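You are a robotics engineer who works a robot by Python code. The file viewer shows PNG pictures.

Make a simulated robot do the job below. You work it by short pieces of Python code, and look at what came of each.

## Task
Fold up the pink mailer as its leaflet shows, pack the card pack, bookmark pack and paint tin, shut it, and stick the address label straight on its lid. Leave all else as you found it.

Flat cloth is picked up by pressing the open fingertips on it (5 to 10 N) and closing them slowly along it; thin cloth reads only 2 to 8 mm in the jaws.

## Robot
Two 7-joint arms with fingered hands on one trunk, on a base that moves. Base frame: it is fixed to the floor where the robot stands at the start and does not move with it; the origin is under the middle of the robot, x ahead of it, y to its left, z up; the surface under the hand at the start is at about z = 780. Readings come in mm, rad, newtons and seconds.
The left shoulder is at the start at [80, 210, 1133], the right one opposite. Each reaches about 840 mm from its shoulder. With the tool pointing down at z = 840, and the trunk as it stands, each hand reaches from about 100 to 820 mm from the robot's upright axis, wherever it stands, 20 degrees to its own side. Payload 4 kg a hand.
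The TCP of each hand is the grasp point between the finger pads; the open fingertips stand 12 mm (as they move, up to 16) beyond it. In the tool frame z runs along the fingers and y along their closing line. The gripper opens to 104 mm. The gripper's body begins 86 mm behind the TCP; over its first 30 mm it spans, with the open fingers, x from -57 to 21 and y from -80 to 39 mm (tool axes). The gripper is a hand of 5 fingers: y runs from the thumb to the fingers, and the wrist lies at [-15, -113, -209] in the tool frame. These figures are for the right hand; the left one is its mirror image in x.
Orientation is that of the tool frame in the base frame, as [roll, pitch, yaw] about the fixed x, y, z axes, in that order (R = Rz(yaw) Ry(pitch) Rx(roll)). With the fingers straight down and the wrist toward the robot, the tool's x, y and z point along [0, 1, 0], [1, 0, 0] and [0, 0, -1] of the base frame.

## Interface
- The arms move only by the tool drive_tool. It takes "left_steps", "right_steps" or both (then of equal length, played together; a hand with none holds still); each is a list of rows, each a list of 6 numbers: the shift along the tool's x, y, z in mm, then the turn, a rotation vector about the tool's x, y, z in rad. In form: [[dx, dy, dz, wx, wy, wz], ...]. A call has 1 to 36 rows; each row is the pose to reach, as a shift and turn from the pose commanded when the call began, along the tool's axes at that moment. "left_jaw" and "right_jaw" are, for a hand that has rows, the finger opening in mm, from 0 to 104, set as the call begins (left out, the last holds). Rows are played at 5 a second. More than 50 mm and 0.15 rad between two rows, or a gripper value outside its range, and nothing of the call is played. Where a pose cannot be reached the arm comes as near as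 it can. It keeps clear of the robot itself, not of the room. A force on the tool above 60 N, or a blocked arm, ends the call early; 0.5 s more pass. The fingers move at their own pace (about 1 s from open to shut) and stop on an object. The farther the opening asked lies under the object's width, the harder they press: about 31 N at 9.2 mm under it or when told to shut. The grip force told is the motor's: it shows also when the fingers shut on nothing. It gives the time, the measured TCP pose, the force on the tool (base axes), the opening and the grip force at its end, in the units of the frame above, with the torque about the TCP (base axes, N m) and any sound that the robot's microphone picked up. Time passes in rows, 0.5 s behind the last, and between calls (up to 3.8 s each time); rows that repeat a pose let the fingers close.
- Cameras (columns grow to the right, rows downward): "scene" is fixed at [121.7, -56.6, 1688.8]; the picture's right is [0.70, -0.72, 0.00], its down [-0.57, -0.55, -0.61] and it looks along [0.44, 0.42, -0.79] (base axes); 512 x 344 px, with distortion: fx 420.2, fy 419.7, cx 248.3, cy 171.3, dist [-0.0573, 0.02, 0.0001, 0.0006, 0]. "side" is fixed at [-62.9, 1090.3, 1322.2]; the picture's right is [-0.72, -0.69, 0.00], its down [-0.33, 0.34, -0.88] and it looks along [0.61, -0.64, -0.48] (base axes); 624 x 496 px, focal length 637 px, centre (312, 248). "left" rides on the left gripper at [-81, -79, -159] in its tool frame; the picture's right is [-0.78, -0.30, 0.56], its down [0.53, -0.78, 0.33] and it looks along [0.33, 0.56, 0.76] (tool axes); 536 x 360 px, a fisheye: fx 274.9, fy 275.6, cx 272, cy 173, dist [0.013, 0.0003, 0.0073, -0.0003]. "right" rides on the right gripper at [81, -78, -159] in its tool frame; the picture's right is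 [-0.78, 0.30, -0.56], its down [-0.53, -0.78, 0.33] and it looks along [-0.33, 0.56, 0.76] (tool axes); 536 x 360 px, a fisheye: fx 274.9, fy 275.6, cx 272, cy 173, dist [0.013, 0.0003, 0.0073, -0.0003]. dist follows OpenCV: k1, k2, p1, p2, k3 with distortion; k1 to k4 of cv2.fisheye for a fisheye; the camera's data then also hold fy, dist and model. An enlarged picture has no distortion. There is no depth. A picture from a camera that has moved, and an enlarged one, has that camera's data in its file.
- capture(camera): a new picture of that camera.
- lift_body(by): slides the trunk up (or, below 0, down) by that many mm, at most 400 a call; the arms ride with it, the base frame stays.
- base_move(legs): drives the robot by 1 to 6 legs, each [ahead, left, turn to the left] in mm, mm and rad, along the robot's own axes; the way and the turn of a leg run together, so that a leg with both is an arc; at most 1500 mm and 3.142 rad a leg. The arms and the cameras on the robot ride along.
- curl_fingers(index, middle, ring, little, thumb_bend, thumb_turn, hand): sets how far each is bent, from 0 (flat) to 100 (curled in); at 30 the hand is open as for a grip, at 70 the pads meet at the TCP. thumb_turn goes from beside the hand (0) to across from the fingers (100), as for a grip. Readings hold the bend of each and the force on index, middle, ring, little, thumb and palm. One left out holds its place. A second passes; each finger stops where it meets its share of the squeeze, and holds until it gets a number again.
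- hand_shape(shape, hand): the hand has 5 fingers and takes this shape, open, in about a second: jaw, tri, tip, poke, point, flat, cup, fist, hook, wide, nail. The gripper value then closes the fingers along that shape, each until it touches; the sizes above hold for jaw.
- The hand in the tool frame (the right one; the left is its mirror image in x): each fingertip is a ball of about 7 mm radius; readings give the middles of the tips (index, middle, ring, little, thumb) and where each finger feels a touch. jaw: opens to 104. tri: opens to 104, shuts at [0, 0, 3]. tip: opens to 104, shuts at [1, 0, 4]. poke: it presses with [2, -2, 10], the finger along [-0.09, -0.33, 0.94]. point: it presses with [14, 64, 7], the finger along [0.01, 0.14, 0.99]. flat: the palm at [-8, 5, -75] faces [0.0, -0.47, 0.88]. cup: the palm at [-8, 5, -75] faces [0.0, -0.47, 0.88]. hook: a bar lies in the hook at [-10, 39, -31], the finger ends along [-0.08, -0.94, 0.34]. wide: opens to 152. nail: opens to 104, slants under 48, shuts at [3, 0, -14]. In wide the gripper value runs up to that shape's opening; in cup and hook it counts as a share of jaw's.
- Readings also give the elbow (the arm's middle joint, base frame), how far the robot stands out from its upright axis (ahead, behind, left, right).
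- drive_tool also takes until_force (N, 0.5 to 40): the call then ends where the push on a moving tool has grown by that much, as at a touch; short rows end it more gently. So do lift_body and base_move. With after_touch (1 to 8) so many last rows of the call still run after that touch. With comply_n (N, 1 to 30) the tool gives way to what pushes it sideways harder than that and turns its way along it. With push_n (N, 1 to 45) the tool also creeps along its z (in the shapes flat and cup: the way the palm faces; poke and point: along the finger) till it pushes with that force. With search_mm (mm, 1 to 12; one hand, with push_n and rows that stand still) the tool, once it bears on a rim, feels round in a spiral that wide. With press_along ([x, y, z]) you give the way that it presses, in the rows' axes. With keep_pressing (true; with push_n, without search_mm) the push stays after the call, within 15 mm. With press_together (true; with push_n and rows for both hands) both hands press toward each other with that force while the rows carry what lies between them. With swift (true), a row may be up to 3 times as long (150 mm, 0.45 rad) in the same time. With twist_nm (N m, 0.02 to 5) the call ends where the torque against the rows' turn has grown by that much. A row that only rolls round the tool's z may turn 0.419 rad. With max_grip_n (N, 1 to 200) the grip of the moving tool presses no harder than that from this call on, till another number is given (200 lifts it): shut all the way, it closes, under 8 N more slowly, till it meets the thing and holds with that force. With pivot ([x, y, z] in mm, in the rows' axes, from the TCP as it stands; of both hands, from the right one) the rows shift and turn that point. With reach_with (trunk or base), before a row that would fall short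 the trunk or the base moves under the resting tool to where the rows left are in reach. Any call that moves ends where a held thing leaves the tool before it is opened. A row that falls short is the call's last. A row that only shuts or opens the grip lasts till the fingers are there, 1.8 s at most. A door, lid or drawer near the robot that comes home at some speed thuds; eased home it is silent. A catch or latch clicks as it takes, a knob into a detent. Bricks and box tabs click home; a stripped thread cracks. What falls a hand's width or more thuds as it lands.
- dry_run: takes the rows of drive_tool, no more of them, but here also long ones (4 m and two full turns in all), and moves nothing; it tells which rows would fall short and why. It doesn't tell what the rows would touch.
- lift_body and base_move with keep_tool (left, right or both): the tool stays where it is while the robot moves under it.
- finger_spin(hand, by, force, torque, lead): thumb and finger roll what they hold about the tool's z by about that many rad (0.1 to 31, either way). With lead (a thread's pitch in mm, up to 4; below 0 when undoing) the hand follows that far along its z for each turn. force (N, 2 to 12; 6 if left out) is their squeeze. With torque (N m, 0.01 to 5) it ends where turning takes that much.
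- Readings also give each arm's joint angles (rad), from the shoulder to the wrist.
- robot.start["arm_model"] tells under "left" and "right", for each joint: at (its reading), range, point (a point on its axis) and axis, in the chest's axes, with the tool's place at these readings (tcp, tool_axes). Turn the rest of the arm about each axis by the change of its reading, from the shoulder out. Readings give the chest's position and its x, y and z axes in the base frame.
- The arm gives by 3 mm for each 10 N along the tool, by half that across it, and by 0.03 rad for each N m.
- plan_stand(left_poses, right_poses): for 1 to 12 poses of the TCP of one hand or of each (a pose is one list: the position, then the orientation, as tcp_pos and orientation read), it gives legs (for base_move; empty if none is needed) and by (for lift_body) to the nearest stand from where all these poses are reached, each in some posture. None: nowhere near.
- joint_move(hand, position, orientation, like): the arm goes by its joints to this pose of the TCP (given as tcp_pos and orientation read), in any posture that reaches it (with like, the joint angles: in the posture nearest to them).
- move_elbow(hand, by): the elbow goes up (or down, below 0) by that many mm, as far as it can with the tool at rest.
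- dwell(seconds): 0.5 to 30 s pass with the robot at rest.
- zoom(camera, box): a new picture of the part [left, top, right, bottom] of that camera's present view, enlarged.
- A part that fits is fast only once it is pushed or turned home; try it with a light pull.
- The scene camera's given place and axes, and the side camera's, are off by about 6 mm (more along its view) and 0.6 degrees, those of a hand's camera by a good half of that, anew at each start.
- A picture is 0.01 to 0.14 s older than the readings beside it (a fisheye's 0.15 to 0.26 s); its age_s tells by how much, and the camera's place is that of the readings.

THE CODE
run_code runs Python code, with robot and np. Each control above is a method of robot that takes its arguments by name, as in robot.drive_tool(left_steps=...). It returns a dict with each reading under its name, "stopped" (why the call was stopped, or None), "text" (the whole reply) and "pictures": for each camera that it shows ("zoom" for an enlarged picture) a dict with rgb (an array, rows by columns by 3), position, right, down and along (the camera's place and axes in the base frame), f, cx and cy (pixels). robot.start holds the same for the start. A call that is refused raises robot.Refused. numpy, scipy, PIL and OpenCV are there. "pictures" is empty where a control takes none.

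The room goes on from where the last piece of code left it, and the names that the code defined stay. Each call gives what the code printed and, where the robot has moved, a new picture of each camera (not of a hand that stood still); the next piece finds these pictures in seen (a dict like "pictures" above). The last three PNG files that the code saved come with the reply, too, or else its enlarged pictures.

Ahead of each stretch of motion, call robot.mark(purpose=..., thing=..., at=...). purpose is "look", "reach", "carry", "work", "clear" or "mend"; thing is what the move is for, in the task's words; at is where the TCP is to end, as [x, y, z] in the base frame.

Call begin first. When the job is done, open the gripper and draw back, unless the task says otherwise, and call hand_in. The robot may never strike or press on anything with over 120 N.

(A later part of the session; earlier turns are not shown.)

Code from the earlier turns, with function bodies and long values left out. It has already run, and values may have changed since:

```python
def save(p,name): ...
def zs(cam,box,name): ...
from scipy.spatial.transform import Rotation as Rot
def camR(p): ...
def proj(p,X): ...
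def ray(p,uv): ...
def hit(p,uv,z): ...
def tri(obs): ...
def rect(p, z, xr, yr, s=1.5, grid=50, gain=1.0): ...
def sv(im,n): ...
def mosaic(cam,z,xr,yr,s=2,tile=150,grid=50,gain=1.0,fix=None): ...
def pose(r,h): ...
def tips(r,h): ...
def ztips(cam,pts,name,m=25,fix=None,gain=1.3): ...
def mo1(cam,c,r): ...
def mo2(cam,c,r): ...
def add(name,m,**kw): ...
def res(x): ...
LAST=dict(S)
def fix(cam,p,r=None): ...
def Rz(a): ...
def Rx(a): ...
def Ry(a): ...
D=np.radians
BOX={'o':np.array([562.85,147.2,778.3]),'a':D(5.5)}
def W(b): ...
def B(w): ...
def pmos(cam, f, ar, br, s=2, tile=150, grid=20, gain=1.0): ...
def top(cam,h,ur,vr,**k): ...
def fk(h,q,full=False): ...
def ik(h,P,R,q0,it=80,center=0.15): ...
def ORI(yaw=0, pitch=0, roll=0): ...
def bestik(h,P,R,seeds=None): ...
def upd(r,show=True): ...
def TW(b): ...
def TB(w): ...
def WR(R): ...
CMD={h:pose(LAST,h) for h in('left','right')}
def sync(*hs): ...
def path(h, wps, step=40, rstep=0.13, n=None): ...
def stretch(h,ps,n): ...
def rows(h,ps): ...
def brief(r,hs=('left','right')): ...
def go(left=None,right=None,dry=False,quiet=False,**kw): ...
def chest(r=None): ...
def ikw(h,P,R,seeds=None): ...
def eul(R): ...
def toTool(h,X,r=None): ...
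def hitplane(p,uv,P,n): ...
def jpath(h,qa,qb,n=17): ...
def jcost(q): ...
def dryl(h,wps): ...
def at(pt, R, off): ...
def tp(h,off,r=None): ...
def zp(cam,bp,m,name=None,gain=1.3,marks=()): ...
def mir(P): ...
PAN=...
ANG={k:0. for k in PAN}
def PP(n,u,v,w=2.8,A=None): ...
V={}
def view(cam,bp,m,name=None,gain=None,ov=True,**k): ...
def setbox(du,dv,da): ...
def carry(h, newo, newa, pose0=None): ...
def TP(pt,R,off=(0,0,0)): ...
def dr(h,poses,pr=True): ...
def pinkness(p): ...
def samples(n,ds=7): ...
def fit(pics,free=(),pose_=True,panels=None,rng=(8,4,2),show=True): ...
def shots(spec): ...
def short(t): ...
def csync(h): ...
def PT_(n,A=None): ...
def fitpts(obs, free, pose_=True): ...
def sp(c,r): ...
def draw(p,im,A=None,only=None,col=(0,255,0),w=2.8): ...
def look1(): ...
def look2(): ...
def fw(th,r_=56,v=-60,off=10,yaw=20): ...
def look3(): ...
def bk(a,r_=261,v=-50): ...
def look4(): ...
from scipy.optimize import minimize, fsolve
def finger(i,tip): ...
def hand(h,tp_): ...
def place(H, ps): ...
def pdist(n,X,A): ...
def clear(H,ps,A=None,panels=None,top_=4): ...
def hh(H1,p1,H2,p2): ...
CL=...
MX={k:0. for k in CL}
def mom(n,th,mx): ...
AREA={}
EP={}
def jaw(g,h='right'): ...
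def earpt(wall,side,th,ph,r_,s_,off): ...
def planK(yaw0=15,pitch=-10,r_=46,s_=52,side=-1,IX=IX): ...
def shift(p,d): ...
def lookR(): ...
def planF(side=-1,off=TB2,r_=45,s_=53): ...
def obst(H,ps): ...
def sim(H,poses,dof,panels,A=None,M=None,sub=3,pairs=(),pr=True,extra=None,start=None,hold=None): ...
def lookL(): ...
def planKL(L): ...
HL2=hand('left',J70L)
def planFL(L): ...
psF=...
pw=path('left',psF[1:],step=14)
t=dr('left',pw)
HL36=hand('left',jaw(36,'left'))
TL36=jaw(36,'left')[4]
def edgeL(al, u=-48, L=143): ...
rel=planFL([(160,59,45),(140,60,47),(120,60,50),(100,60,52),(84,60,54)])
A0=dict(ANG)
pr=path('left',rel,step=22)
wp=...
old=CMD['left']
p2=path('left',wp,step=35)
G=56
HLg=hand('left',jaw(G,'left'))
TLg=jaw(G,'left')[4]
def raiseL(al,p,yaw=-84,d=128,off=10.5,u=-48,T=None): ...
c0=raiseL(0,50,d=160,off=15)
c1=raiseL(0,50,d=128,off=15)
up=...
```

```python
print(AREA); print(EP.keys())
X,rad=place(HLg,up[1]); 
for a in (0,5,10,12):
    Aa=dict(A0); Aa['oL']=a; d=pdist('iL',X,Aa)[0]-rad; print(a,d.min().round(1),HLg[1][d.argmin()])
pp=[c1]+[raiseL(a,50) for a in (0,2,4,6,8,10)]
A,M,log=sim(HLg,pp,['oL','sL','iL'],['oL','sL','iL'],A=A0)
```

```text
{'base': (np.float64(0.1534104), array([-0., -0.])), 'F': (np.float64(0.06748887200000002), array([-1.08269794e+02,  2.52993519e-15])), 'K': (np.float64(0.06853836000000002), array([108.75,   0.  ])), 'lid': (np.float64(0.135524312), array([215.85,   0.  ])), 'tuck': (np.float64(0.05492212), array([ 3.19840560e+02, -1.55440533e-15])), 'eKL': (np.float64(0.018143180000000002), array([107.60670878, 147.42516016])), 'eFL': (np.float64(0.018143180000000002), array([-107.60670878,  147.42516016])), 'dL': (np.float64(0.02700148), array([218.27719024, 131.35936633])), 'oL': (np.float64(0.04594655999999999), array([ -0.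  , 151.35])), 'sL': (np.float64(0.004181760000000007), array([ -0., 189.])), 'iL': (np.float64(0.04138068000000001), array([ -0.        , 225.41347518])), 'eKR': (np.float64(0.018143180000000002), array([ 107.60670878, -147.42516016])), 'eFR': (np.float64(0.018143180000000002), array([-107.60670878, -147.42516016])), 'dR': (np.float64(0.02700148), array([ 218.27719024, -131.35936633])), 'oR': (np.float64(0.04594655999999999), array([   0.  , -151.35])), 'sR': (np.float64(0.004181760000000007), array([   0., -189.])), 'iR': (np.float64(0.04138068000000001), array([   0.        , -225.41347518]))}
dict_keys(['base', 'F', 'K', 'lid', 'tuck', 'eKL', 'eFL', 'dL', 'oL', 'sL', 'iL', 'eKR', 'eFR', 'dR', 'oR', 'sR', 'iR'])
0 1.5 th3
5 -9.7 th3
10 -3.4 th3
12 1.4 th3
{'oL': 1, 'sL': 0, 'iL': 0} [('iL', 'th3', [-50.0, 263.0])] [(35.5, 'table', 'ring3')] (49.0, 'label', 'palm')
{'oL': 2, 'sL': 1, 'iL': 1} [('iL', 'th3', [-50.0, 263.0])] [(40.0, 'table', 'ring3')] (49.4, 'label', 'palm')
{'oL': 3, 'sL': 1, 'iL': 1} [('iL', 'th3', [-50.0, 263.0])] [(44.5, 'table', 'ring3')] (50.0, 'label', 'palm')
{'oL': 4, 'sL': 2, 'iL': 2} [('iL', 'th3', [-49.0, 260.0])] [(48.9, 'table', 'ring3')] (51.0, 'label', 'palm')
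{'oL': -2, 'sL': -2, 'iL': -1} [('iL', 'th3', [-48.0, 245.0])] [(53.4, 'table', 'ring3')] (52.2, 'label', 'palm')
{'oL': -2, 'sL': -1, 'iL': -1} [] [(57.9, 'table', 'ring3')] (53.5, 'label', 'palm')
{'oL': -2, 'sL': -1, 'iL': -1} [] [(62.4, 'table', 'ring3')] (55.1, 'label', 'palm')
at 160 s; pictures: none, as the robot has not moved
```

```python
def sim(H,poses,dof,panels,A=None,M=None,sub=3,pairs=(),pr=True,start=None,H2=None,bd=1.5):
    A=dict(A or ANG); M=dict(M or MX); prev=start or poses[0]; log=[]
    Hs=H if isinstance(H,list) else [H]*len(poses); Hp=Hs[0]
    for ps,H in zip(poses,Hs):
        rv=Rot.from_matrix(prev[1].T@ps[1]).as_rotvec(); ns=max(sub,int(np.linalg.norm(ps[0]-prev[0])/2.5),int(np.linalg.norm(rv)*40))
        for t in np.arange(1,ns+1)/ns:
            Hm=H if (H is Hp or len(H[0])!=len(Hp[0])) else (Hp[0]+(H[0]-Hp[0])*t,H[1])
            X,rad=place(Hm,(prev[0]+(ps[0]-prev[0])*t,prev[1]@Rot.from_rotvec(rv*t).as_matrix()))
            near={n:np.where(pdist(n,X,A)[0]-rad<12)[0] for n in panels}
            x0=np.array([A[n] for n in dof])
            def E(x):
                Aa=dict(A); e=0
                for n,v,v0 in zip(dof,x,x0):
                    Aa[n]=v; e+=(mom(n,v0,M[n])+4*mom(n,(v+v0)/2,M[n])+mom(n,v,M[n]))/6*D(v-v0)+0.002*(v-v0)**2+0.09*CL[n]*D(np.hypot(v-v0,0.1))
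                for n in panels:
                    R,tt=PT_(n,Aa); e+=AREA[n][0]*(R@np.r_[AREA[n][1],1.4]+tt)[2]
                    if len(near[n]): e+=4*(np.minimum(pdist(n,X[near[n]],Aa)[0]-rad[near[n]],0)**2).sum()
                for a,b in pairs:
                    R,tt=PT_(a,Aa); Y=EP[a]@R.T+tt
                    e+=4*(np.minimum((Y[:,2]-2.8) if b=='flat' else pdist(b,Y,Aa)[0]-1.2,0)**2).sum()
                for n,(lo,hi) in LIM.items():
                    if n in dof: e+=3*(max(Aa[n]-hi,0)**2+min(Aa[n]-lo,0)**2)
                return e
            x=x0.copy()
            for it in range(6):
                s=minimize(E,x,method='L-BFGS-B',bounds=[(v-bd,v+bd) for v in x],options={'maxiter':15,'eps':1e-3}); dx=abs(s.x-x).max(); x=s.x
                if dx<bd*.95: break
            for n,v in zip(dof,x): A[n]=v; M[n]=max(M[n],v)
        prev=ps; Hp=H; c=[]
        for n in panels:
            d,Y=pdist(n,X,A); d=d-rad; i=d.argmin()
            if d[i]<1: c.append((n,str(H[1][i]),Y[i,:2].round().tolist(),round(float(d[i]),1)))
        log.append(dict(A))
        if pr: print({n:round(A[n]) for n in dof},c,clear(H,ps,A,[n for n in PAN if n not in panels],1),obst(H,ps))
    return A,M,log
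LIM={}
A,M,log=sim(HLg,[c0,c1]+up,['oL','sL','iL'],['oL','sL','iL'],A=A0)
```

```text
{'oL': 0, 'sL': 0, 'iL': 0} [] [(35.5, 'table', 'ring3')] (49.5, 'label', 'lit1')
{'oL': 1, 'sL': 0, 'iL': 0} [('iL', 'th3', [-50.0, 263.0], -0.0)] [(35.5, 'table', 'ring3')] (49.0, 'label', 'palm')
{'oL': 2, 'sL': 1, 'iL': 1} [('iL', 'th3', [-50.0, 263.0], -0.0)] [(40.0, 'table', 'ring3')] (49.4, 'label', 'palm')
{'oL': 8, 'sL': 4, 'iL': 3} [('iL', 'th3', [-49.0, 260.0], -0.1)] [(62.4, 'table', 'ring3')] (55.1, 'label', 'palm')
{'oL': 14, 'sL': 7, 'iL': 6} [('iL', 'th3', [-48.0, 244.0], -0.1)] [(70.0, 'eFL', 'idx3')] (66.3, 'label', 'palm')
{'oL': 23, 'sL': 8, 'iL': 7} [('iL', 'th3', [-48.0, 245.0], -0.2)] [(64.1, 'eFL', 'idx3')] (78.6, 'label', 'flange')
{'oL': 33, 'sL': 9, 'iL': 8} [('iL', 'th3', [-48.0, 245.0], -0.2)] [(59.2, 'eFL', 'idx3')] (92.2, 'label', 'flange')
{'oL': 43, 'sL': 9, 'iL': 8} [('iL', 'th3', [-48.0, 245.0], -0.2)] [(56.0, 'eFL', 'idx3')] (108.5, 'label', 'flange')
{'oL': 52, 'sL': 9, 'iL': 8} [('iL', 'th3', [-48.0, 245.0], -0.2)] [(55.4, 'eFL', 'idx3')] (128.8, 'label', 'flange')
{'oL': 62, 'sL': 9, 'iL': 8} [('iL', 'th3', [-48.0, 245.0], -0.2)] [(58.3, 'eFL', 'th3')] (151.2, 'label', 'flange')
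{'oL': 72, 'sL': 9, 'iL': 8} [('iL', 'th3', [-48.0, 245.0], -0.2)] [(48.1, 'eFL', 'th3')] (173.2, 'label', 'th2')
{'oL': 82, 'sL': 9, 'iL': 8} [('iL', 'th3', [-48.0, 245.0], -0.2)] [(41.9, 'eFL', 'th3')] (190.7, 'disp', 'th2')
{'oL': 93, 'sL': 9, 'iL': 8} [('iL', 'th3', [-48.0, 245.0], -0.1)] [(40.7, 'eFL', 'th3')] (207.8, 'disp', 'th2')
{'oL': 99, 'sL': 9, 'iL': 8} [('iL', 'th3', [-48.0, 245.0], -0.1)] [(42.5, 'eFL', 'th3')] (217.7, 'disp', 'th2')
at 160 s; pictures: none, as the robot has not moved
```

```python
def wideT(g,h='right'):
    if g<=104: return jaw(g,h)
    t=(g-104)/48; T=jaw(104)*(1-t)+t*np.array([[6,84,-13],[-11,86,-13],[-28,85,-17],[-44,76,-36],[0,-83,-15]])
    if h=='left': T[:,0]*=-1
    return T
def kear(th,s,off=8,v=-113.7):
    t=D(th); w=np.array([np.cos(t),0,np.sin(t)]); n=np.array([-np.sin(t),0,np.cos(t)])
    return np.array([74.5,v,1.4])+(66.5-3*s/46+off)*w+s*n
def h12(th,g,yaw=-10,p=0,roll=28,s=41,off=6.5,dv=5): return at(kear(th,s,off,-113.7+dv),ORI(yaw,p,roll),wideT(g)[0])
HW=hand('right',wideT(152))
csync('right')
for yaw,roll in [(-10,28),(-5,28),(0,28),(-10,20)]:
    P=[(W((0,-60,110)),WR(ORI(20,0,10)))]+[h12(t,152,yaw,0,roll) for t in (29,45,60,75,85)]+[h12(90,152,yaw,5,roll),h12(90,106,yaw,8,roll)]
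    print(yaw,roll,short(dr('right',P,pr=False)))
for p in P: print(B(p[0]).round(), B(p[0]+p[1]@wideT(152)[4]).round())
print(LAST['right_joints'] if 'right_joints' in LAST else [k for k in LAST])
```

```text
right cmd - measured [-0.8 -2.5 -9. ] [ 0.58 -0.21 -0.08]
-10 28 ok
-5 28 ok
0 28 ok
-10 20 ok
[  0. -60. 110.] [-77. -91. 125.]
[ 33. -95.  57.] [-49. -86.  71.]
[ 12. -95.  66.] [-70. -86.  80.]
[ -9. -95.  69.] [-91. -86.  83.]
[-30. -95.  66.] [-112.  -86.   80.]
[-43. -95.  61.] [-126.  -86.   75.]
[-48. -93.  51.] [-131.  -81.   58.]
[ -26. -102.   65.] [-109.  -88.   68.]
['stopped', 'text', 'clock', 'left_tcp_pos', 'left_orientation', 'left_contact_force', 'left_torque', 'left_finger_gap', 'left_grasp_force', 'left_shape', 'left_bend', 'left_finger forces', 'left_fingertips', 'left_joint angles', 'left_elbow', 'right_tcp_pos', 'right_orientation', 'right_contact_force', 'right_torque', 'right_finger_gap', 'right_grasp_force', 'right_shape', 'right_bend', 'right_finger forces', 'right_fingertips', 'right_joint angles', 'right_elbow', 'trunk travel left (down, up)', 'robot x, y, heading', 'stands out', 'chest position', 'chest axes', 'pictures', 'arm_model', "right joints allow a turn about the tool's z of", "left joints allow a turn about the tool's z of", 'stopped in row 7 (left hand)', 'right_touch', 'stopped in row 9 (right hand)', 'left_mean force', 'left_still pressing with', 'left_touch', 'right_mean force', 'stopped in row 7 (right hand)', 'stopped in row 10 (right hand)']
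at 160 s; pictures: scene, side
```

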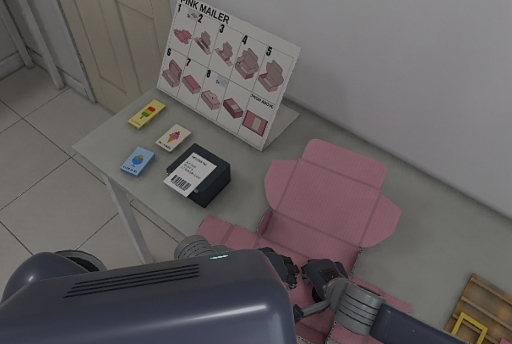

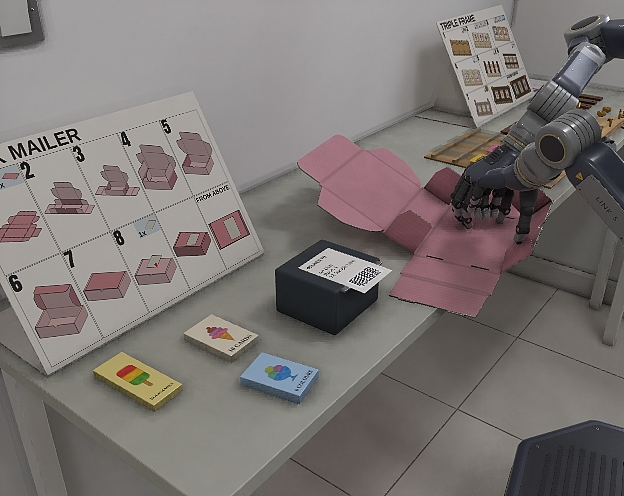

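```python
TL2=TLg; HL2=HLg
rel=planFL([(160,59,45),(140,60,47),(120,60,50),(100,60,52),(83,60,54)])
c0=raiseL(0,50,d=162,off=16)
wp=rel+[(rel[-1][0]+np.array([0,0,50])+Rz(BOX['a'])@[0,12,0],WR(ORI(-58,10)),35),(W((-40,170,108)),WR(ORI(-68,24)),40),(W((-45,245,70)),WR(ORI(-80,42)),40),(*shift(c0,(0,2,14)),35),c0]
pp=path('left',wp,step=22)
for p in pp[4:]: print(B(p[0]).round(), clear(HLg,p,A0,top_=2),obst(HLg,p))
t=dr('left',pp)
if t.startswith('every'):
    robot.mark(purpose='reach',thing='left side wall of the pink mailer',at=c0[0].round().tolist())
    r=go(left=pp,left_jaw=56)
    ANG['eFL']=90
    view('side',(-30,190,30),130,'a.png'); view('left',(-40,200,10),130,'b.png')
```

```text
[-32. 102.  72.] [(6.5, 'eFL', 'th3'), (27.2, 'eKL', 'lit3')] (175.0, 'disp', 'palm')
[-32. 108.  97.] [(14.9, 'eFL', 'th3'), (45.6, 'eKL', 'ring3')] (176.8, 'disp', 'lit3')
[-32. 114. 122.] [(34.4, 'eFL', 'th3'), (65.1, 'eKL', 'ring3')] (180.3, 'disp', 'lit3')
[-34. 133. 117.] [(39.5, 'eFL', 'idx3'), (64.2, 'eKL', 'ring3')] (163.6, 'label', 'th2')
[-37. 151. 113.] [(34.4, 'eFL', 'idx3'), (67.1, 'eKL', 'ring3')] (147.1, 'label', 'th2')
[-40. 170. 108.] [(36.9, 'eFL', 'idx3'), (74.2, 'eKL', 'ring3')] (132.3, 'label', 'th2')
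[-42. 195.  95.] [(48.2, 'eFL', 'idx3'), (62.9, 'iL', 'th3')] (113.2, 'label', 'th2')
[-43. 220.  83.] [(47.3, 'iL', 'th3'), (68.9, 'eFL', 'idx3')] (94.3, 'label', 'palm')
[-45. 245.  70.] [(33.2, 'iL', 'th3'), (78.2, 'sL', 'th3')] (79.0, 'label', 'palm')
[-45. 253.  49.] [(15.8, 'iL', 'th3'), (67.3, 'table', 'ring3')] (63.2, 'label', 'palm')
[-46. 260.  29.] [(13.0, 'iL', 'th3'), (48.5, 'table', 'ring3')] (51.8, 'label', 'lit1')
[-46. 258.  15.] [(15.8, 'iL', 'th3'), (34.5, 'table', 'ring3')] (49.2, 'label', 'lit1')
every row is in reach
left tcp [-46.6 259.5  14.2] cmd err [-0.8  1.2 -0.7] rot err 0.004 F [-0.7  1.3  0.5] gap 54.2 ff [0.0, 0.0, 0.0, 0.0, 0.0, 0.0]
   tips [[-50.1, 234.4, 38.3], [-33.6, 235.4, 38.8], [-17.0, 240.1, 42.4], [-2.9, 249.7, 50.2], [-48.9, 280.0, -15.6]]
  > left joints allow a turn about the tool's z of: [1.222, -4.538]
at 163 s; pictures: scene, left, side, a.png, b.png
```

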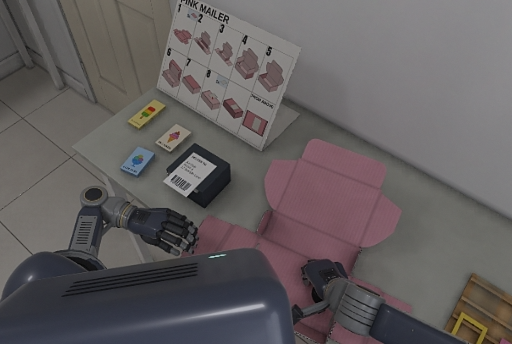

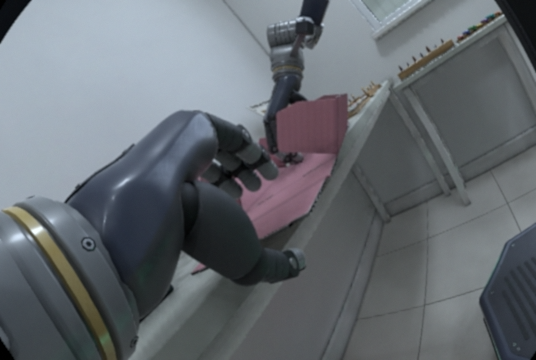

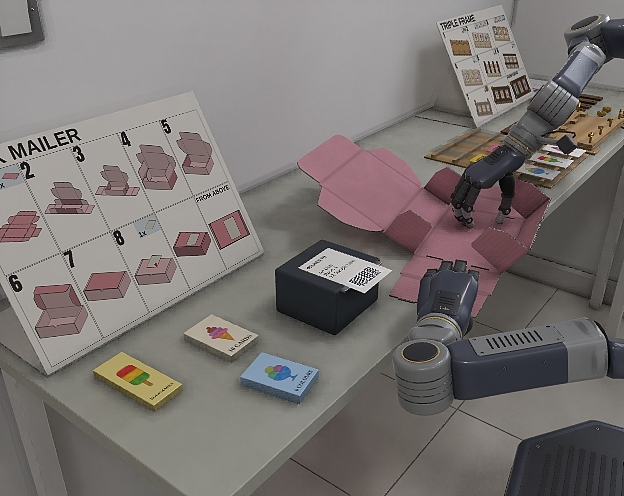

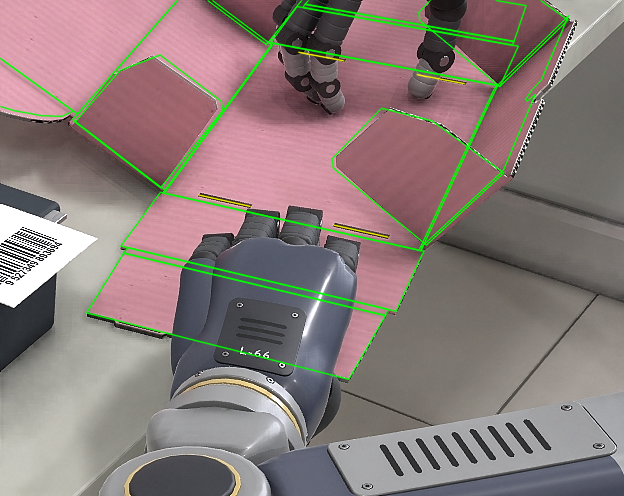

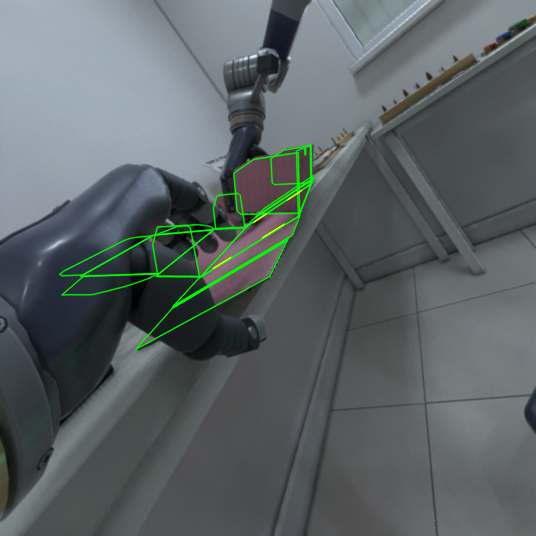

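```python
c1=raiseL(0,50,d=126,off=15)
up=[raiseL(a,p,d=126) for a,p in [(10,50),(20,48),(30,45),(40,41),(50,36),(60,30),(70,24),(80,18),(90,13),(99,9)]]
pp=path('left',[c1]+up,step=18)
robot.mark(purpose='work',thing='left side wall of the pink mailer',at=pp[-1][0].round().tolist())
r=go(left=pp); brief(r,['right'])
ANG.update(oL=91,sL=9,iL=8)
view('side',(0,110,60),130,'a.png'); view('left',(-20,110,70),130,'b.png')
```

```text
left tcp [-44.5  72.6 134.9] cmd err [-0.2 -0.1 -1.2] rot err 0.004 F [ 0.2 -0.6  0.9] gap 56.2 ff [0.0, 0.1, 0.0, 0.0, 1.0, 0.0]
   tips [[-46.9, 37.7, 136.8], [-30.3, 38.7, 136.8], [-13.5, 40.3, 141.6], [1.2, 42.9, 152.9], [-48.4, 107.5, 125.9]]
  > left joints allow a turn about the tool's z of: [3.142, -1.571]
right tcp [ -7.1 -49.6  16.3] cmd err [0.7 2.5 9. ] rot err 0.017 F [-0.4 -1.1 20.1] gap 49.9 ff [6.6, 6.4, 0.0, 0.0, 7.1, 0.1]
   tips [[12.5, -24.6, 13.3], [24.3, -37.5, 12.6], [35.3, -49.1, 17.1], [47.2, -60.5, 29.0], [-32.4, -70.8, 13.1]]
  > left joints allow a turn about the tool's z of: [3.142, -1.571]
at 168 s; pictures: scene, left, side, a.png, b.png
```

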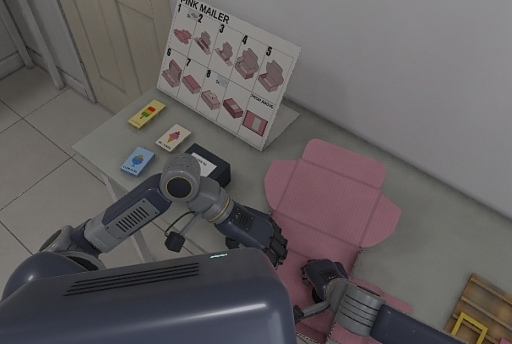

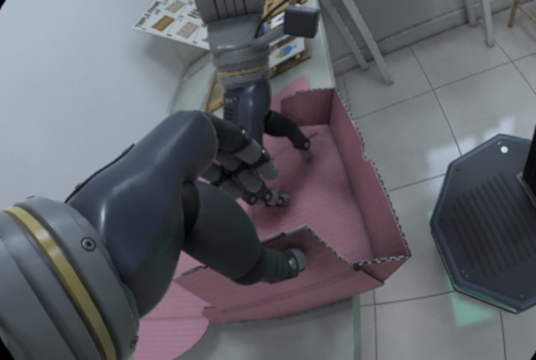

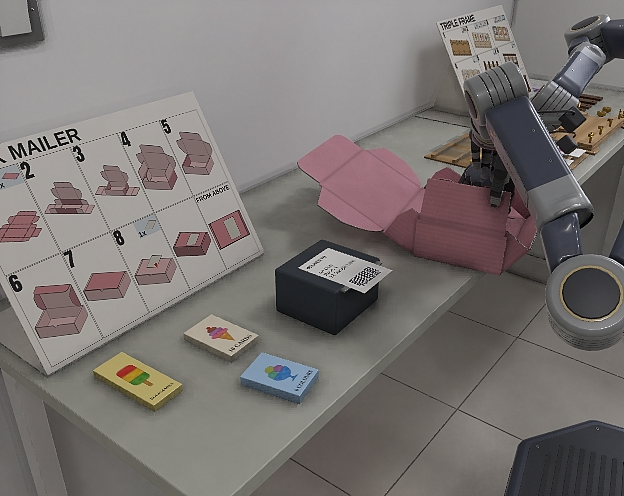

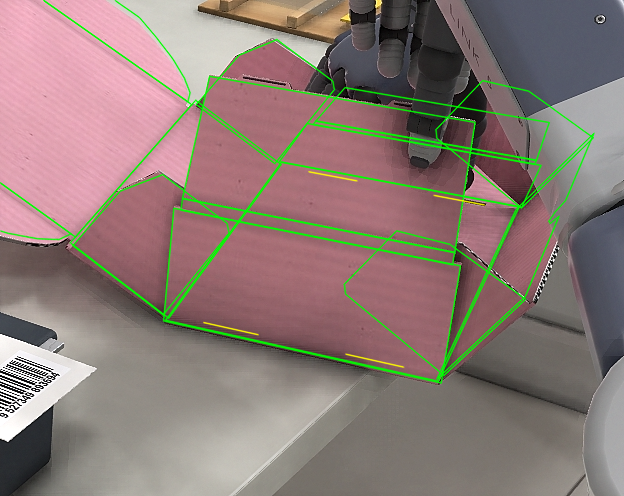

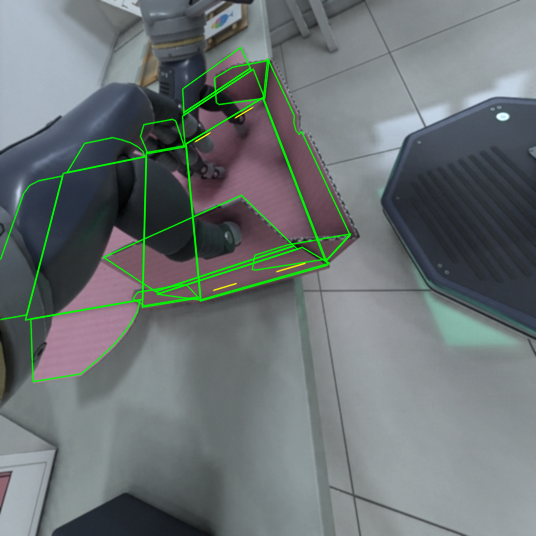

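```python
def onL(al,p,d=126,off=0,u=-48,yaw=-88):
    a=D(al); return (W((u,117+d*np.cos(a)+off*np.sin(a),1.4+d*np.sin(a)-off*np.cos(a))),WR(ORI(yaw,p)))
pp=path('left',[onL(88,14,128,-18,-46,-85),onL(78,19,127,-12,-46,-86),onL(68,25,126,-6,-47,-87),onL(58,32,126,0,-47,-88),onL(55,35,126,0,-47,-88)],step=30)
pp+= [pp[-1]]*2
print([B(p[0]).round().tolist() for p in pp])
robot.mark(purpose='work',thing='left side wall of the pink mailer',at=pp[-1][0].round().tolist())
r=go(left=pp,left_jaw=0,max_grip_n=16); brief(r,['right'])
ANG.update(oL=55,sL=0,iL=0,F=52); MX.update(oL=91,sL=9,iL=8)
view('side',(0,110,60),150,'a.png'); view('left',(-20,110,50),150,'b.png')
```

```text
[[-45.0, 88.0, 133.0], [-46.0, 103.0, 130.0], [-46.0, 132.0, 128.0], [-47.0, 159.0, 120.0], [-47.0, 184.0, 108.0], [-47.0, 189.0, 105.0], [-47.0, 189.0, 105.0], [-47.0, 189.0, 105.0]]
left tcp [-46.2 189.6 103.4] cmd err [ 0.8  0.3 -1.2] rot err 0.004 F [ 0.  -0.3  0.3] gap 16.9 ff [0.1, 0.1, 0.1, 0.0, 0.0, 0.1]
   tips [[-51.3, 184.1, 102.7], [-35.9, 184.1, 103.1], [-18.9, 187.1, 106.2], [-3.6, 192.8, 116.3], [-46.6, 215.7, 81.0]]
  > left joints allow a turn about the tool's z of: [2.094, -2.443]
right tcp [ -6.5 -49.6  16.3] cmd err [1.2 2.5 9. ] rot err 0.010 F [-0.4  0.  18.9] gap 50.6 ff [0.1, 10.1, 0.1, 0.1, 9.9, 0.0]
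   tips [[14.7, -25.9, 13.6], [24.8, -37.6, 12.3], [35.9, -49.2, 17.0], [47.7, -60.5, 28.9], [-32.0, -70.8, 13.4]]
  > left joints allow a turn about the tool's z of: [2.094, -2.443]
at 171 s; pictures: scene, left, side, a.png, b.png
```

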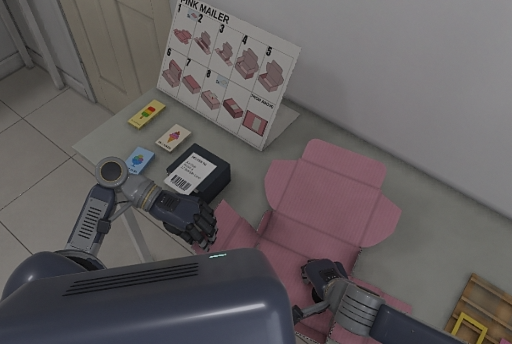

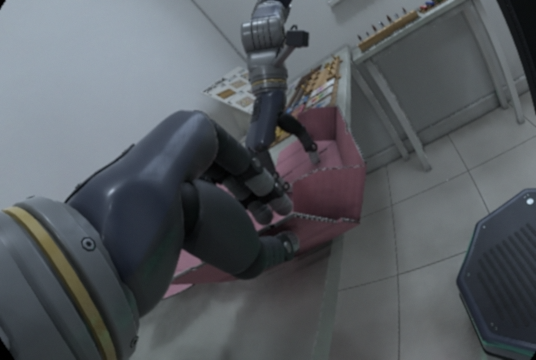

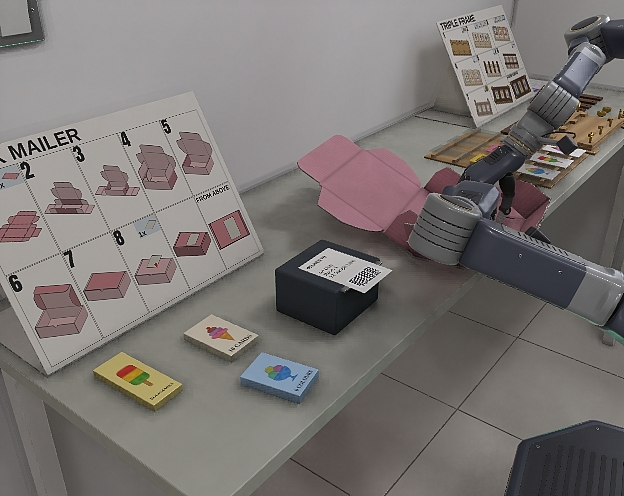

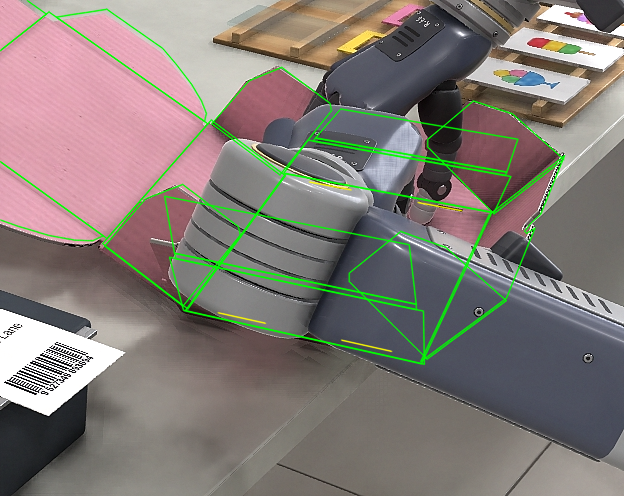

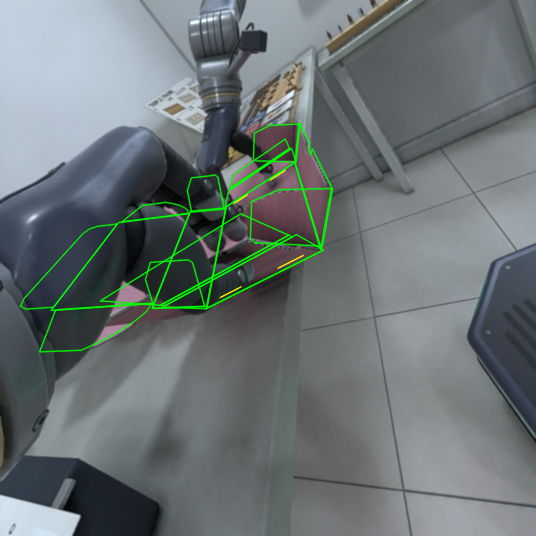

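```python
print(r['text'])
ANG.update(oL=46,sL=0,iL=0)
view('side',(60,190,90),70,'a.png'); view('left',(-60,180,70),70,'b.png'); view('scene',(20,190,80),110,'c.png')
```

```text
clock: 170.5
left_tcp_pos: [349.6, 293.2, 881.7]
left_orientation: [2.53, -0.004, 0.338]
left_contact_force: [0.1, -0.3, 0.3]
left_mean force: [0.14, -0.14, -0.52]
left_torque: [0.02, 0.0, -0.02]
left_finger_gap: 16.9
left_grasp_force: 0.0
left_shape: jaw
left_bend: [70.0, 70.0, 70.0, 71.0, 55.0, 100.0]
left_finger forces: [0.1, 0.1, 0.1, 0.0, 0.0, 0.1]
left_fingertips: [[-5.3, 4.0, 3.6], [10.1, 4.6, 3.7], [27.2, 4.4, -0.2], [42.7, 6.0, -11.4], [0.4, -34.2, 3.4]]
left_joint angles: [1.461, 0.6, -1.19, 1.684, 1.887, -1.775, -1.314]
left_elbow: [32.6, 383.8, 882.5]
right_tcp_pos: [458.6, 76.6, 794.6]
right_orientation: [3.141, 0.002, 2.572]
right_contact_force: [-0.4, -0.1, 18.9]
right_mean force: [0.21, 0.09, 20.02]
right_torque: [-0.06, -0.01, -0.04]
right_finger_gap: 50.6
right_grasp_force: 0.0
right_shape: jaw
right_bend: [51.0, 51.0, 50.0, 51.0, 51.0, 100.0]
right_finger forces: [0.1, 10.1, 0.1, 0.1, 9.9, 0.0]
right_fingertips: [[4.5, 31.5, 2.7], [-11.0, 31.7, 4.0], [-27.0, 32.7, -0.6], [-43.3, 34.5, -12.5], [0.2, -33.1, 2.9]]
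right_touch: [-, [-7.8, 31.0, 12.2], -, -, [3.6, -36.7, 12.9]]
right_joint angles: [0.766, 1.318, -1.998, 2.063, 0.597, -0.892, 0.967]
right_elbow: [471.5, -316.6, 1067.3]
left joints allow a turn about the tool's z of: [2.094, -2.443]
trunk travel left (down, up): [-508.0, 332.0]
robot x, y, heading: [77.1, 4.2, 0.315]
stands out: [458.0, 270.0, 451.0, 491.0]
chest position: [75.7, 4.3, 1133.9]
chest axes: [[0.9509, 0.3094, -0.0005], [-0.3094, 0.9509, -0.0005], [0.0003, 0.0007, 1.0]]
at 171 s; pictures: a.png, b.png, c.png
```

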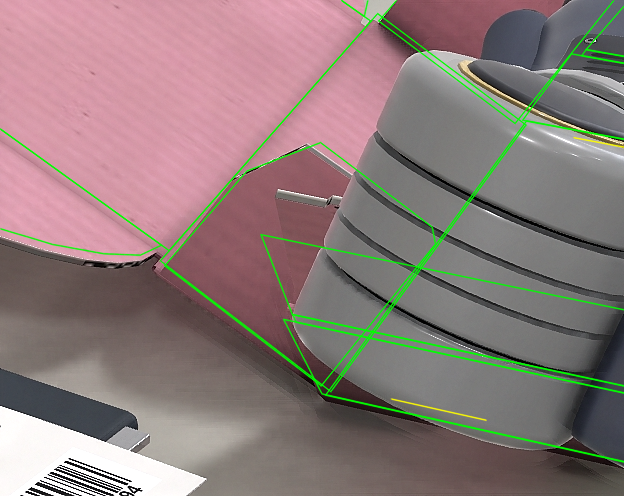

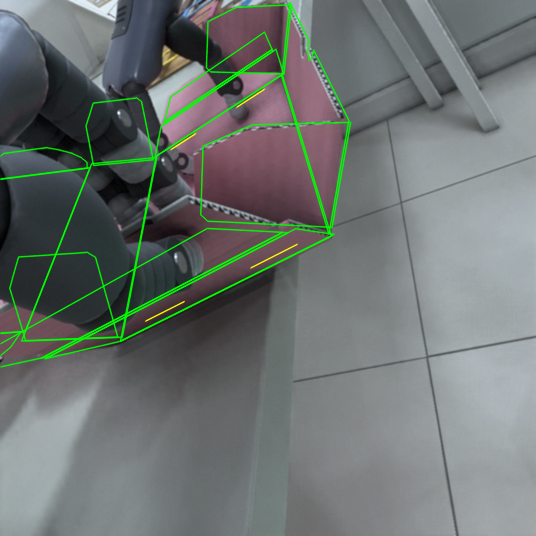

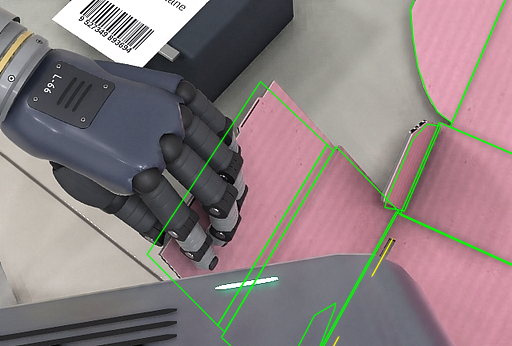

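```python
ANG.update(oL=52)
csync('right')
YW,RL=-10,28
e0=h12(29,152,YW,0,RL,off=20)
hov=shift(e0,(0,0,55))
p0=CMD['right']
wp=[(*shift(p0,(0,0,30)),15),(W((-2,-58,75)),WR(ORI(32,0,3))),(W((15,-75,118)),WR(ORI(12,0,14))),hov]
pr_=path('right',wp,step=35)
HR104=hand('right',jaw(104)); HR50=hand('right',jaw(50))
for p in pr_: print(B(p[0]).round(), clear(HR104,p,top_=2),clear(HR50,p,top_=1))
print('wide at hover',clear(HW,hov,top_=3))
for dz in (40,25,10,0): print(dz,clear(HW,shift(e0,(0,0,dz)),top_=3))
dr('right',pr_)
```

```text
right cmd - measured [-1.2 -2.5 -9.2] [ 0.53  0.13 -0.02]
[ -8. -52.  22.] [(7.0, 'base', 'mid3'), (9.8, 'table', 'mid3')] [(7.3, 'base', 'mid3')]
[ -8. -52.  37.] [(13.2, 'eFR', 'th3'), (22.0, 'base', 'mid3')] [(22.3, 'base', 'mid3')]
[ -5. -55.  56.] [(13.9, 'eFR', 'th3'), (38.2, 'F', 'th3')] [(22.9, 'eFR', 'th2')]
[ -2. -58.  75.] [(14.7, 'eFR', 'th3'), (38.7, 'eKR', 'lit3')] [(25.5, 'eFR', 'th2')]
[  2. -62.  86.] [(15.2, 'eFR', 'th3'), (30.3, 'eKR', 'lit3')] [(24.7, 'eKR', 'lit3')]
[  7. -66.  96.] [(17.4, 'eFR', 'th3'), (25.1, 'eKR', 'lit3')] [(24.9, 'eKR', 'lit3')]
[ 11. -71. 107.] [(23.5, 'eFR', 'th3'), (25.6, 'eKR', 'lit3')] [(28.7, 'eKR', 'lit3')]
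[ 15. -75. 118.] [(24.7, 'eKR', 'ring3'), (32.1, 'eFR', 'th3')] [(31.7, 'eKR', 'ring3')]
[ 23. -80. 118.] [(17.8, 'eKR', 'ring3'), (34.3, 'eFR', 'th3')] [(25.6, 'eKR', 'ring3')]
[ 30. -84. 118.] [(14.7, 'eKR', 'ring3'), (37.9, 'eFR', 'th3')] [(20.8, 'eKR', 'ring3')]
[ 38. -89. 118.] [(15.7, 'eKR', 'ring3'), (42.8, 'eFR', 'th3')] [(17.1, 'eKR', 'ring3')]
[ 45. -93. 119.] [(20.0, 'eKR', 'ring3'), (49.0, 'eFR', 'th3')] [(15.3, 'eKR', 'ring3')]
wide at hover [(47.3, 'eFR', 'th3'), (47.9, 'eKR', 'mid3'), (72.0, 'dR', 'ring3')]
40 [(35.4, 'eFR', 'th3'), (35.4, 'eKR', 'mid3'), (58.7, 'dR', 'ring3')]
25 [(23.6, 'eKR', 'mid3'), (26.0, 'eFR', 'th3'), (45.7, 'dR', 'ring3')]
10 [(15.1, 'eKR', 'mid3'), (17.8, 'eFR', 'th3'), (33.6, 'dR', 'ring3')]
0 [(10.2, 'eKR', 'mid3'), (12.3, 'eFR', 'th2'), (25.2, 'dR', 'mid3')]
every row is in reach
at 171 s; pictures: scene, left, side
```

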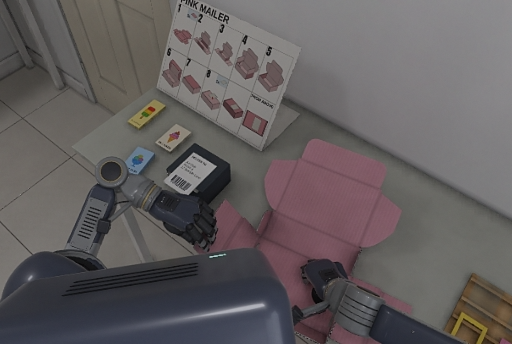

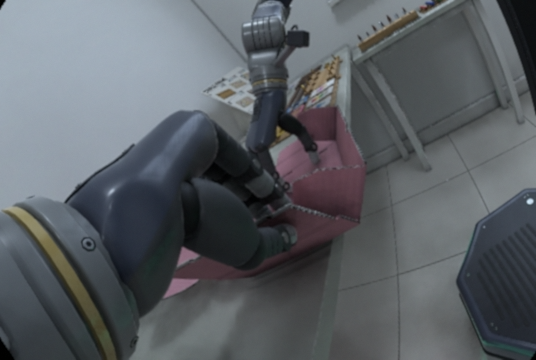

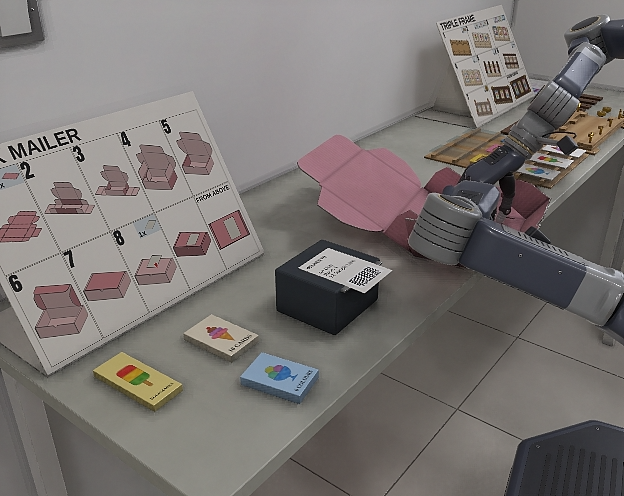

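```python
robot.mark(purpose='reach',thing='back and front walls of the pink mailer',at=e0[0].round().tolist())
r=go(right=pr_,max_grip_n=200) if False else go(right=pr_); brief(r,['left'])
r=upd(robot.hand_shape(shape='wide',hand='right')); print(r['right_fingertips'],r['right_bend'],r['right_finger_gap']); brief(r)
view('right',(70,-110,60),120,'a.png'); view('scene',(50,-100,60),130,'b.png')
```

```text
right tcp [ 46.2 -93.1 119.5] cmd err [0.9 0.3 0.9] rot err 0.003 F [-0.4 -0.1 -0.1] gap 50.5 ff [0.0, 0.0, 0.0, 0.0, 0.1, 0.1]
   tips [[78.2, -93.3, 119.2], [76.1, -106.3, 110.8], [74.3, -122.5, 107.4], [72.6, -142.5, 110.3], [13.9, -85.9, 117.0]]
  > right joints allow a turn about the tool's z of: [1.571, -0.873]
left tcp [-47.6 190.5 104.1] cmd err [-0.6  1.2 -0.5] rot err 0.004 F [-0.2  0.6 -0.2] gap 0.0 ff [9.9, 5.1, 1.8, 0.0, 16.8, 0.0]
   tips [[-53.5, 187.1, 101.3], [-36.4, 187.7, 102.1], [-20.5, 190.2, 104.2], [-6.1, 197.5, 114.5], [-47.9, 198.0, 94.9]]
  > right joints allow a turn about the tool's z of: [1.571, -0.873]
[[5.5, 82.2, -14.0], [-10.8, 79.3, -9.7], [-27.8, 78.5, -13.2], [-45.0, 72.9, -33.2], [-0.6, -83.0, -14.2]] [15.0, 19.0, 17.0, 7.0, 0.0, 100.0] 150.2
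left tcp [-47.7 190.5 104. ] cmd err [-0.7  1.2 -0.6] rot err 0.002 F [ 0.5 -0.3  0.3] gap 0.0 ff [10.0, 5.1, 1.9, 0.1, 17.0, 0.0]
   tips [[-53.6, 187.1, 101.2], [-36.5, 187.7, 101.9], [-20.6, 190.3, 104.1], [-6.2, 197.6, 114.5], [-48.0, 198.0, 94.8]]
right tcp [ 46.2 -92.  118.6] cmd err [ 0.8  1.3 -0. ] rot err 0.003 F [ 0.2 -0.8  0.7] gap 150.2 ff [0.0, 0.0, 0.0, 0.0, 0.0, 0.0]
   tips [[126.9, -107.8, 133.4], [121.9, -119.5, 122.0], [118.2, -135.8, 117.2], [108.5, -159.0, 126.8], [-36.8, -84.8, 131.0]]
at 175 s; pictures: scene, right, side, a.png, b.png
```

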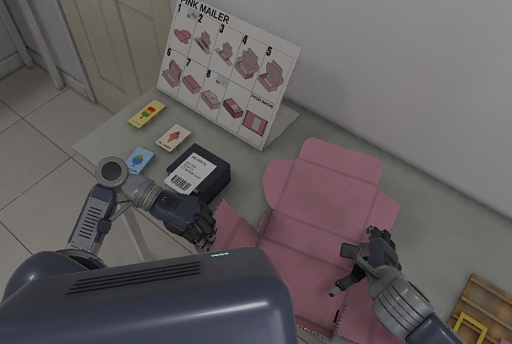

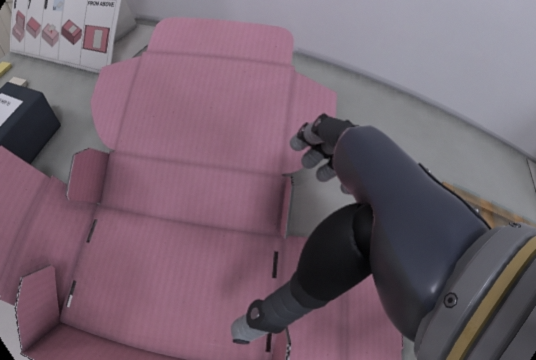

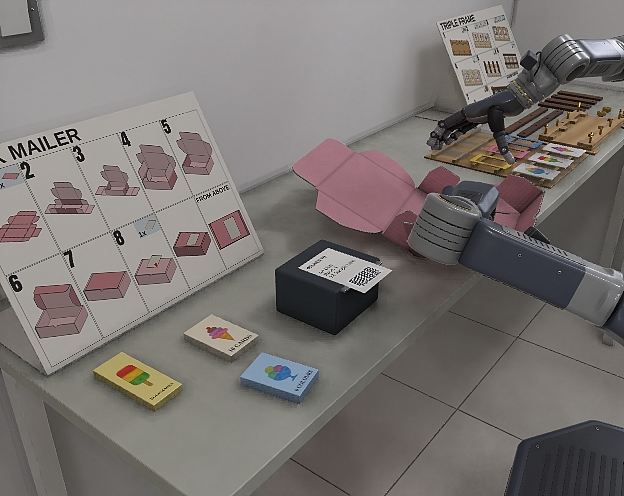

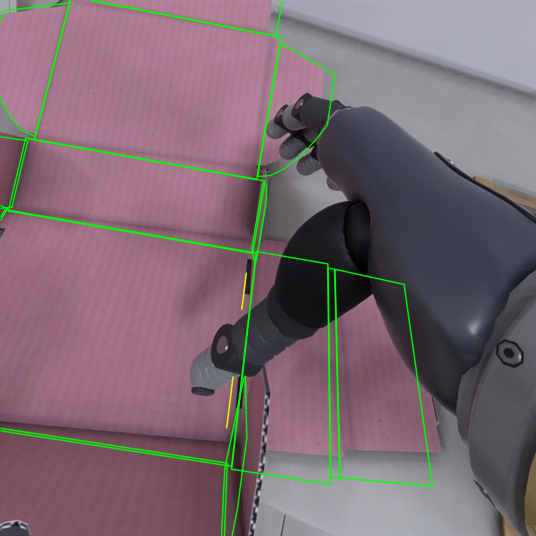

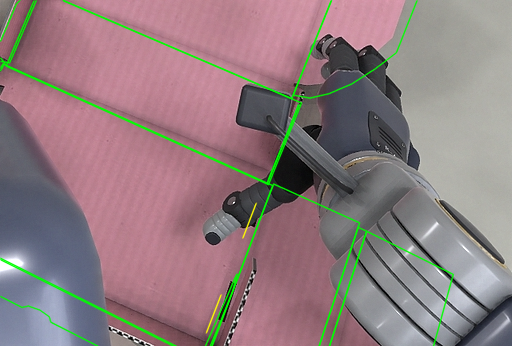

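```python
view('right',(30,-30,20),230); view('scene',(80,0,20),300); view('side',(100,0,40),270)
setbox(8,0,3.5)
PS=['F','K','lid','tuck','dL','dR','oR','iR','eKR','eKL','eFR','eFL','iL','oL']
fit([V['right'],V['scene'],V['side']],free=['F','K','lid','eKR','eFR','eKL','eFL','oL'],panels=PS,rng=(12,8,4,2))
fit([V['right'],V['scene'],V['side']],free=['F','K','lid','eKR','eFR','eKL','eFL','oL','bx','by','bz'],panels=PS,rng=(4,2))
view('right',(30,-30,20),230,'a.png'); view('scene',(80,0,20),300,'b.png'); view('side',(100,0,40),270,'c.png')
```

```text
box in TAB [-107.5  -12.9] 14.56 deg {'F': np.float64(56.0), 'K': np.float64(25.1), 'lid': np.float64(0.6), 'eKR': np.float64(90.5), 'eFR': np.float64(87.3), 'eKL': np.float64(88.3), 'eFL': np.float64(83.9), 'oL': np.float64(50.6)} inliers 366 of 526
box in TAB [-107.   -12.3] 14.49 deg {'F': np.float64(54.7), 'K': np.float64(28.0), 'lid': np.float64(-0.3), 'eKR': np.float64(89.9), 'eFR': np.float64(87.7), 'eKL': np.float64(88.4), 'eFL': np.float64(88.7), 'oL': np.float64(48.3), 'bx': np.float64(0.1), 'by': np.float64(2.2), 'bz': np.float64(2.4)} inliers 401 of 577
at 175 s; pictures: a.png, b.png, c.png
```

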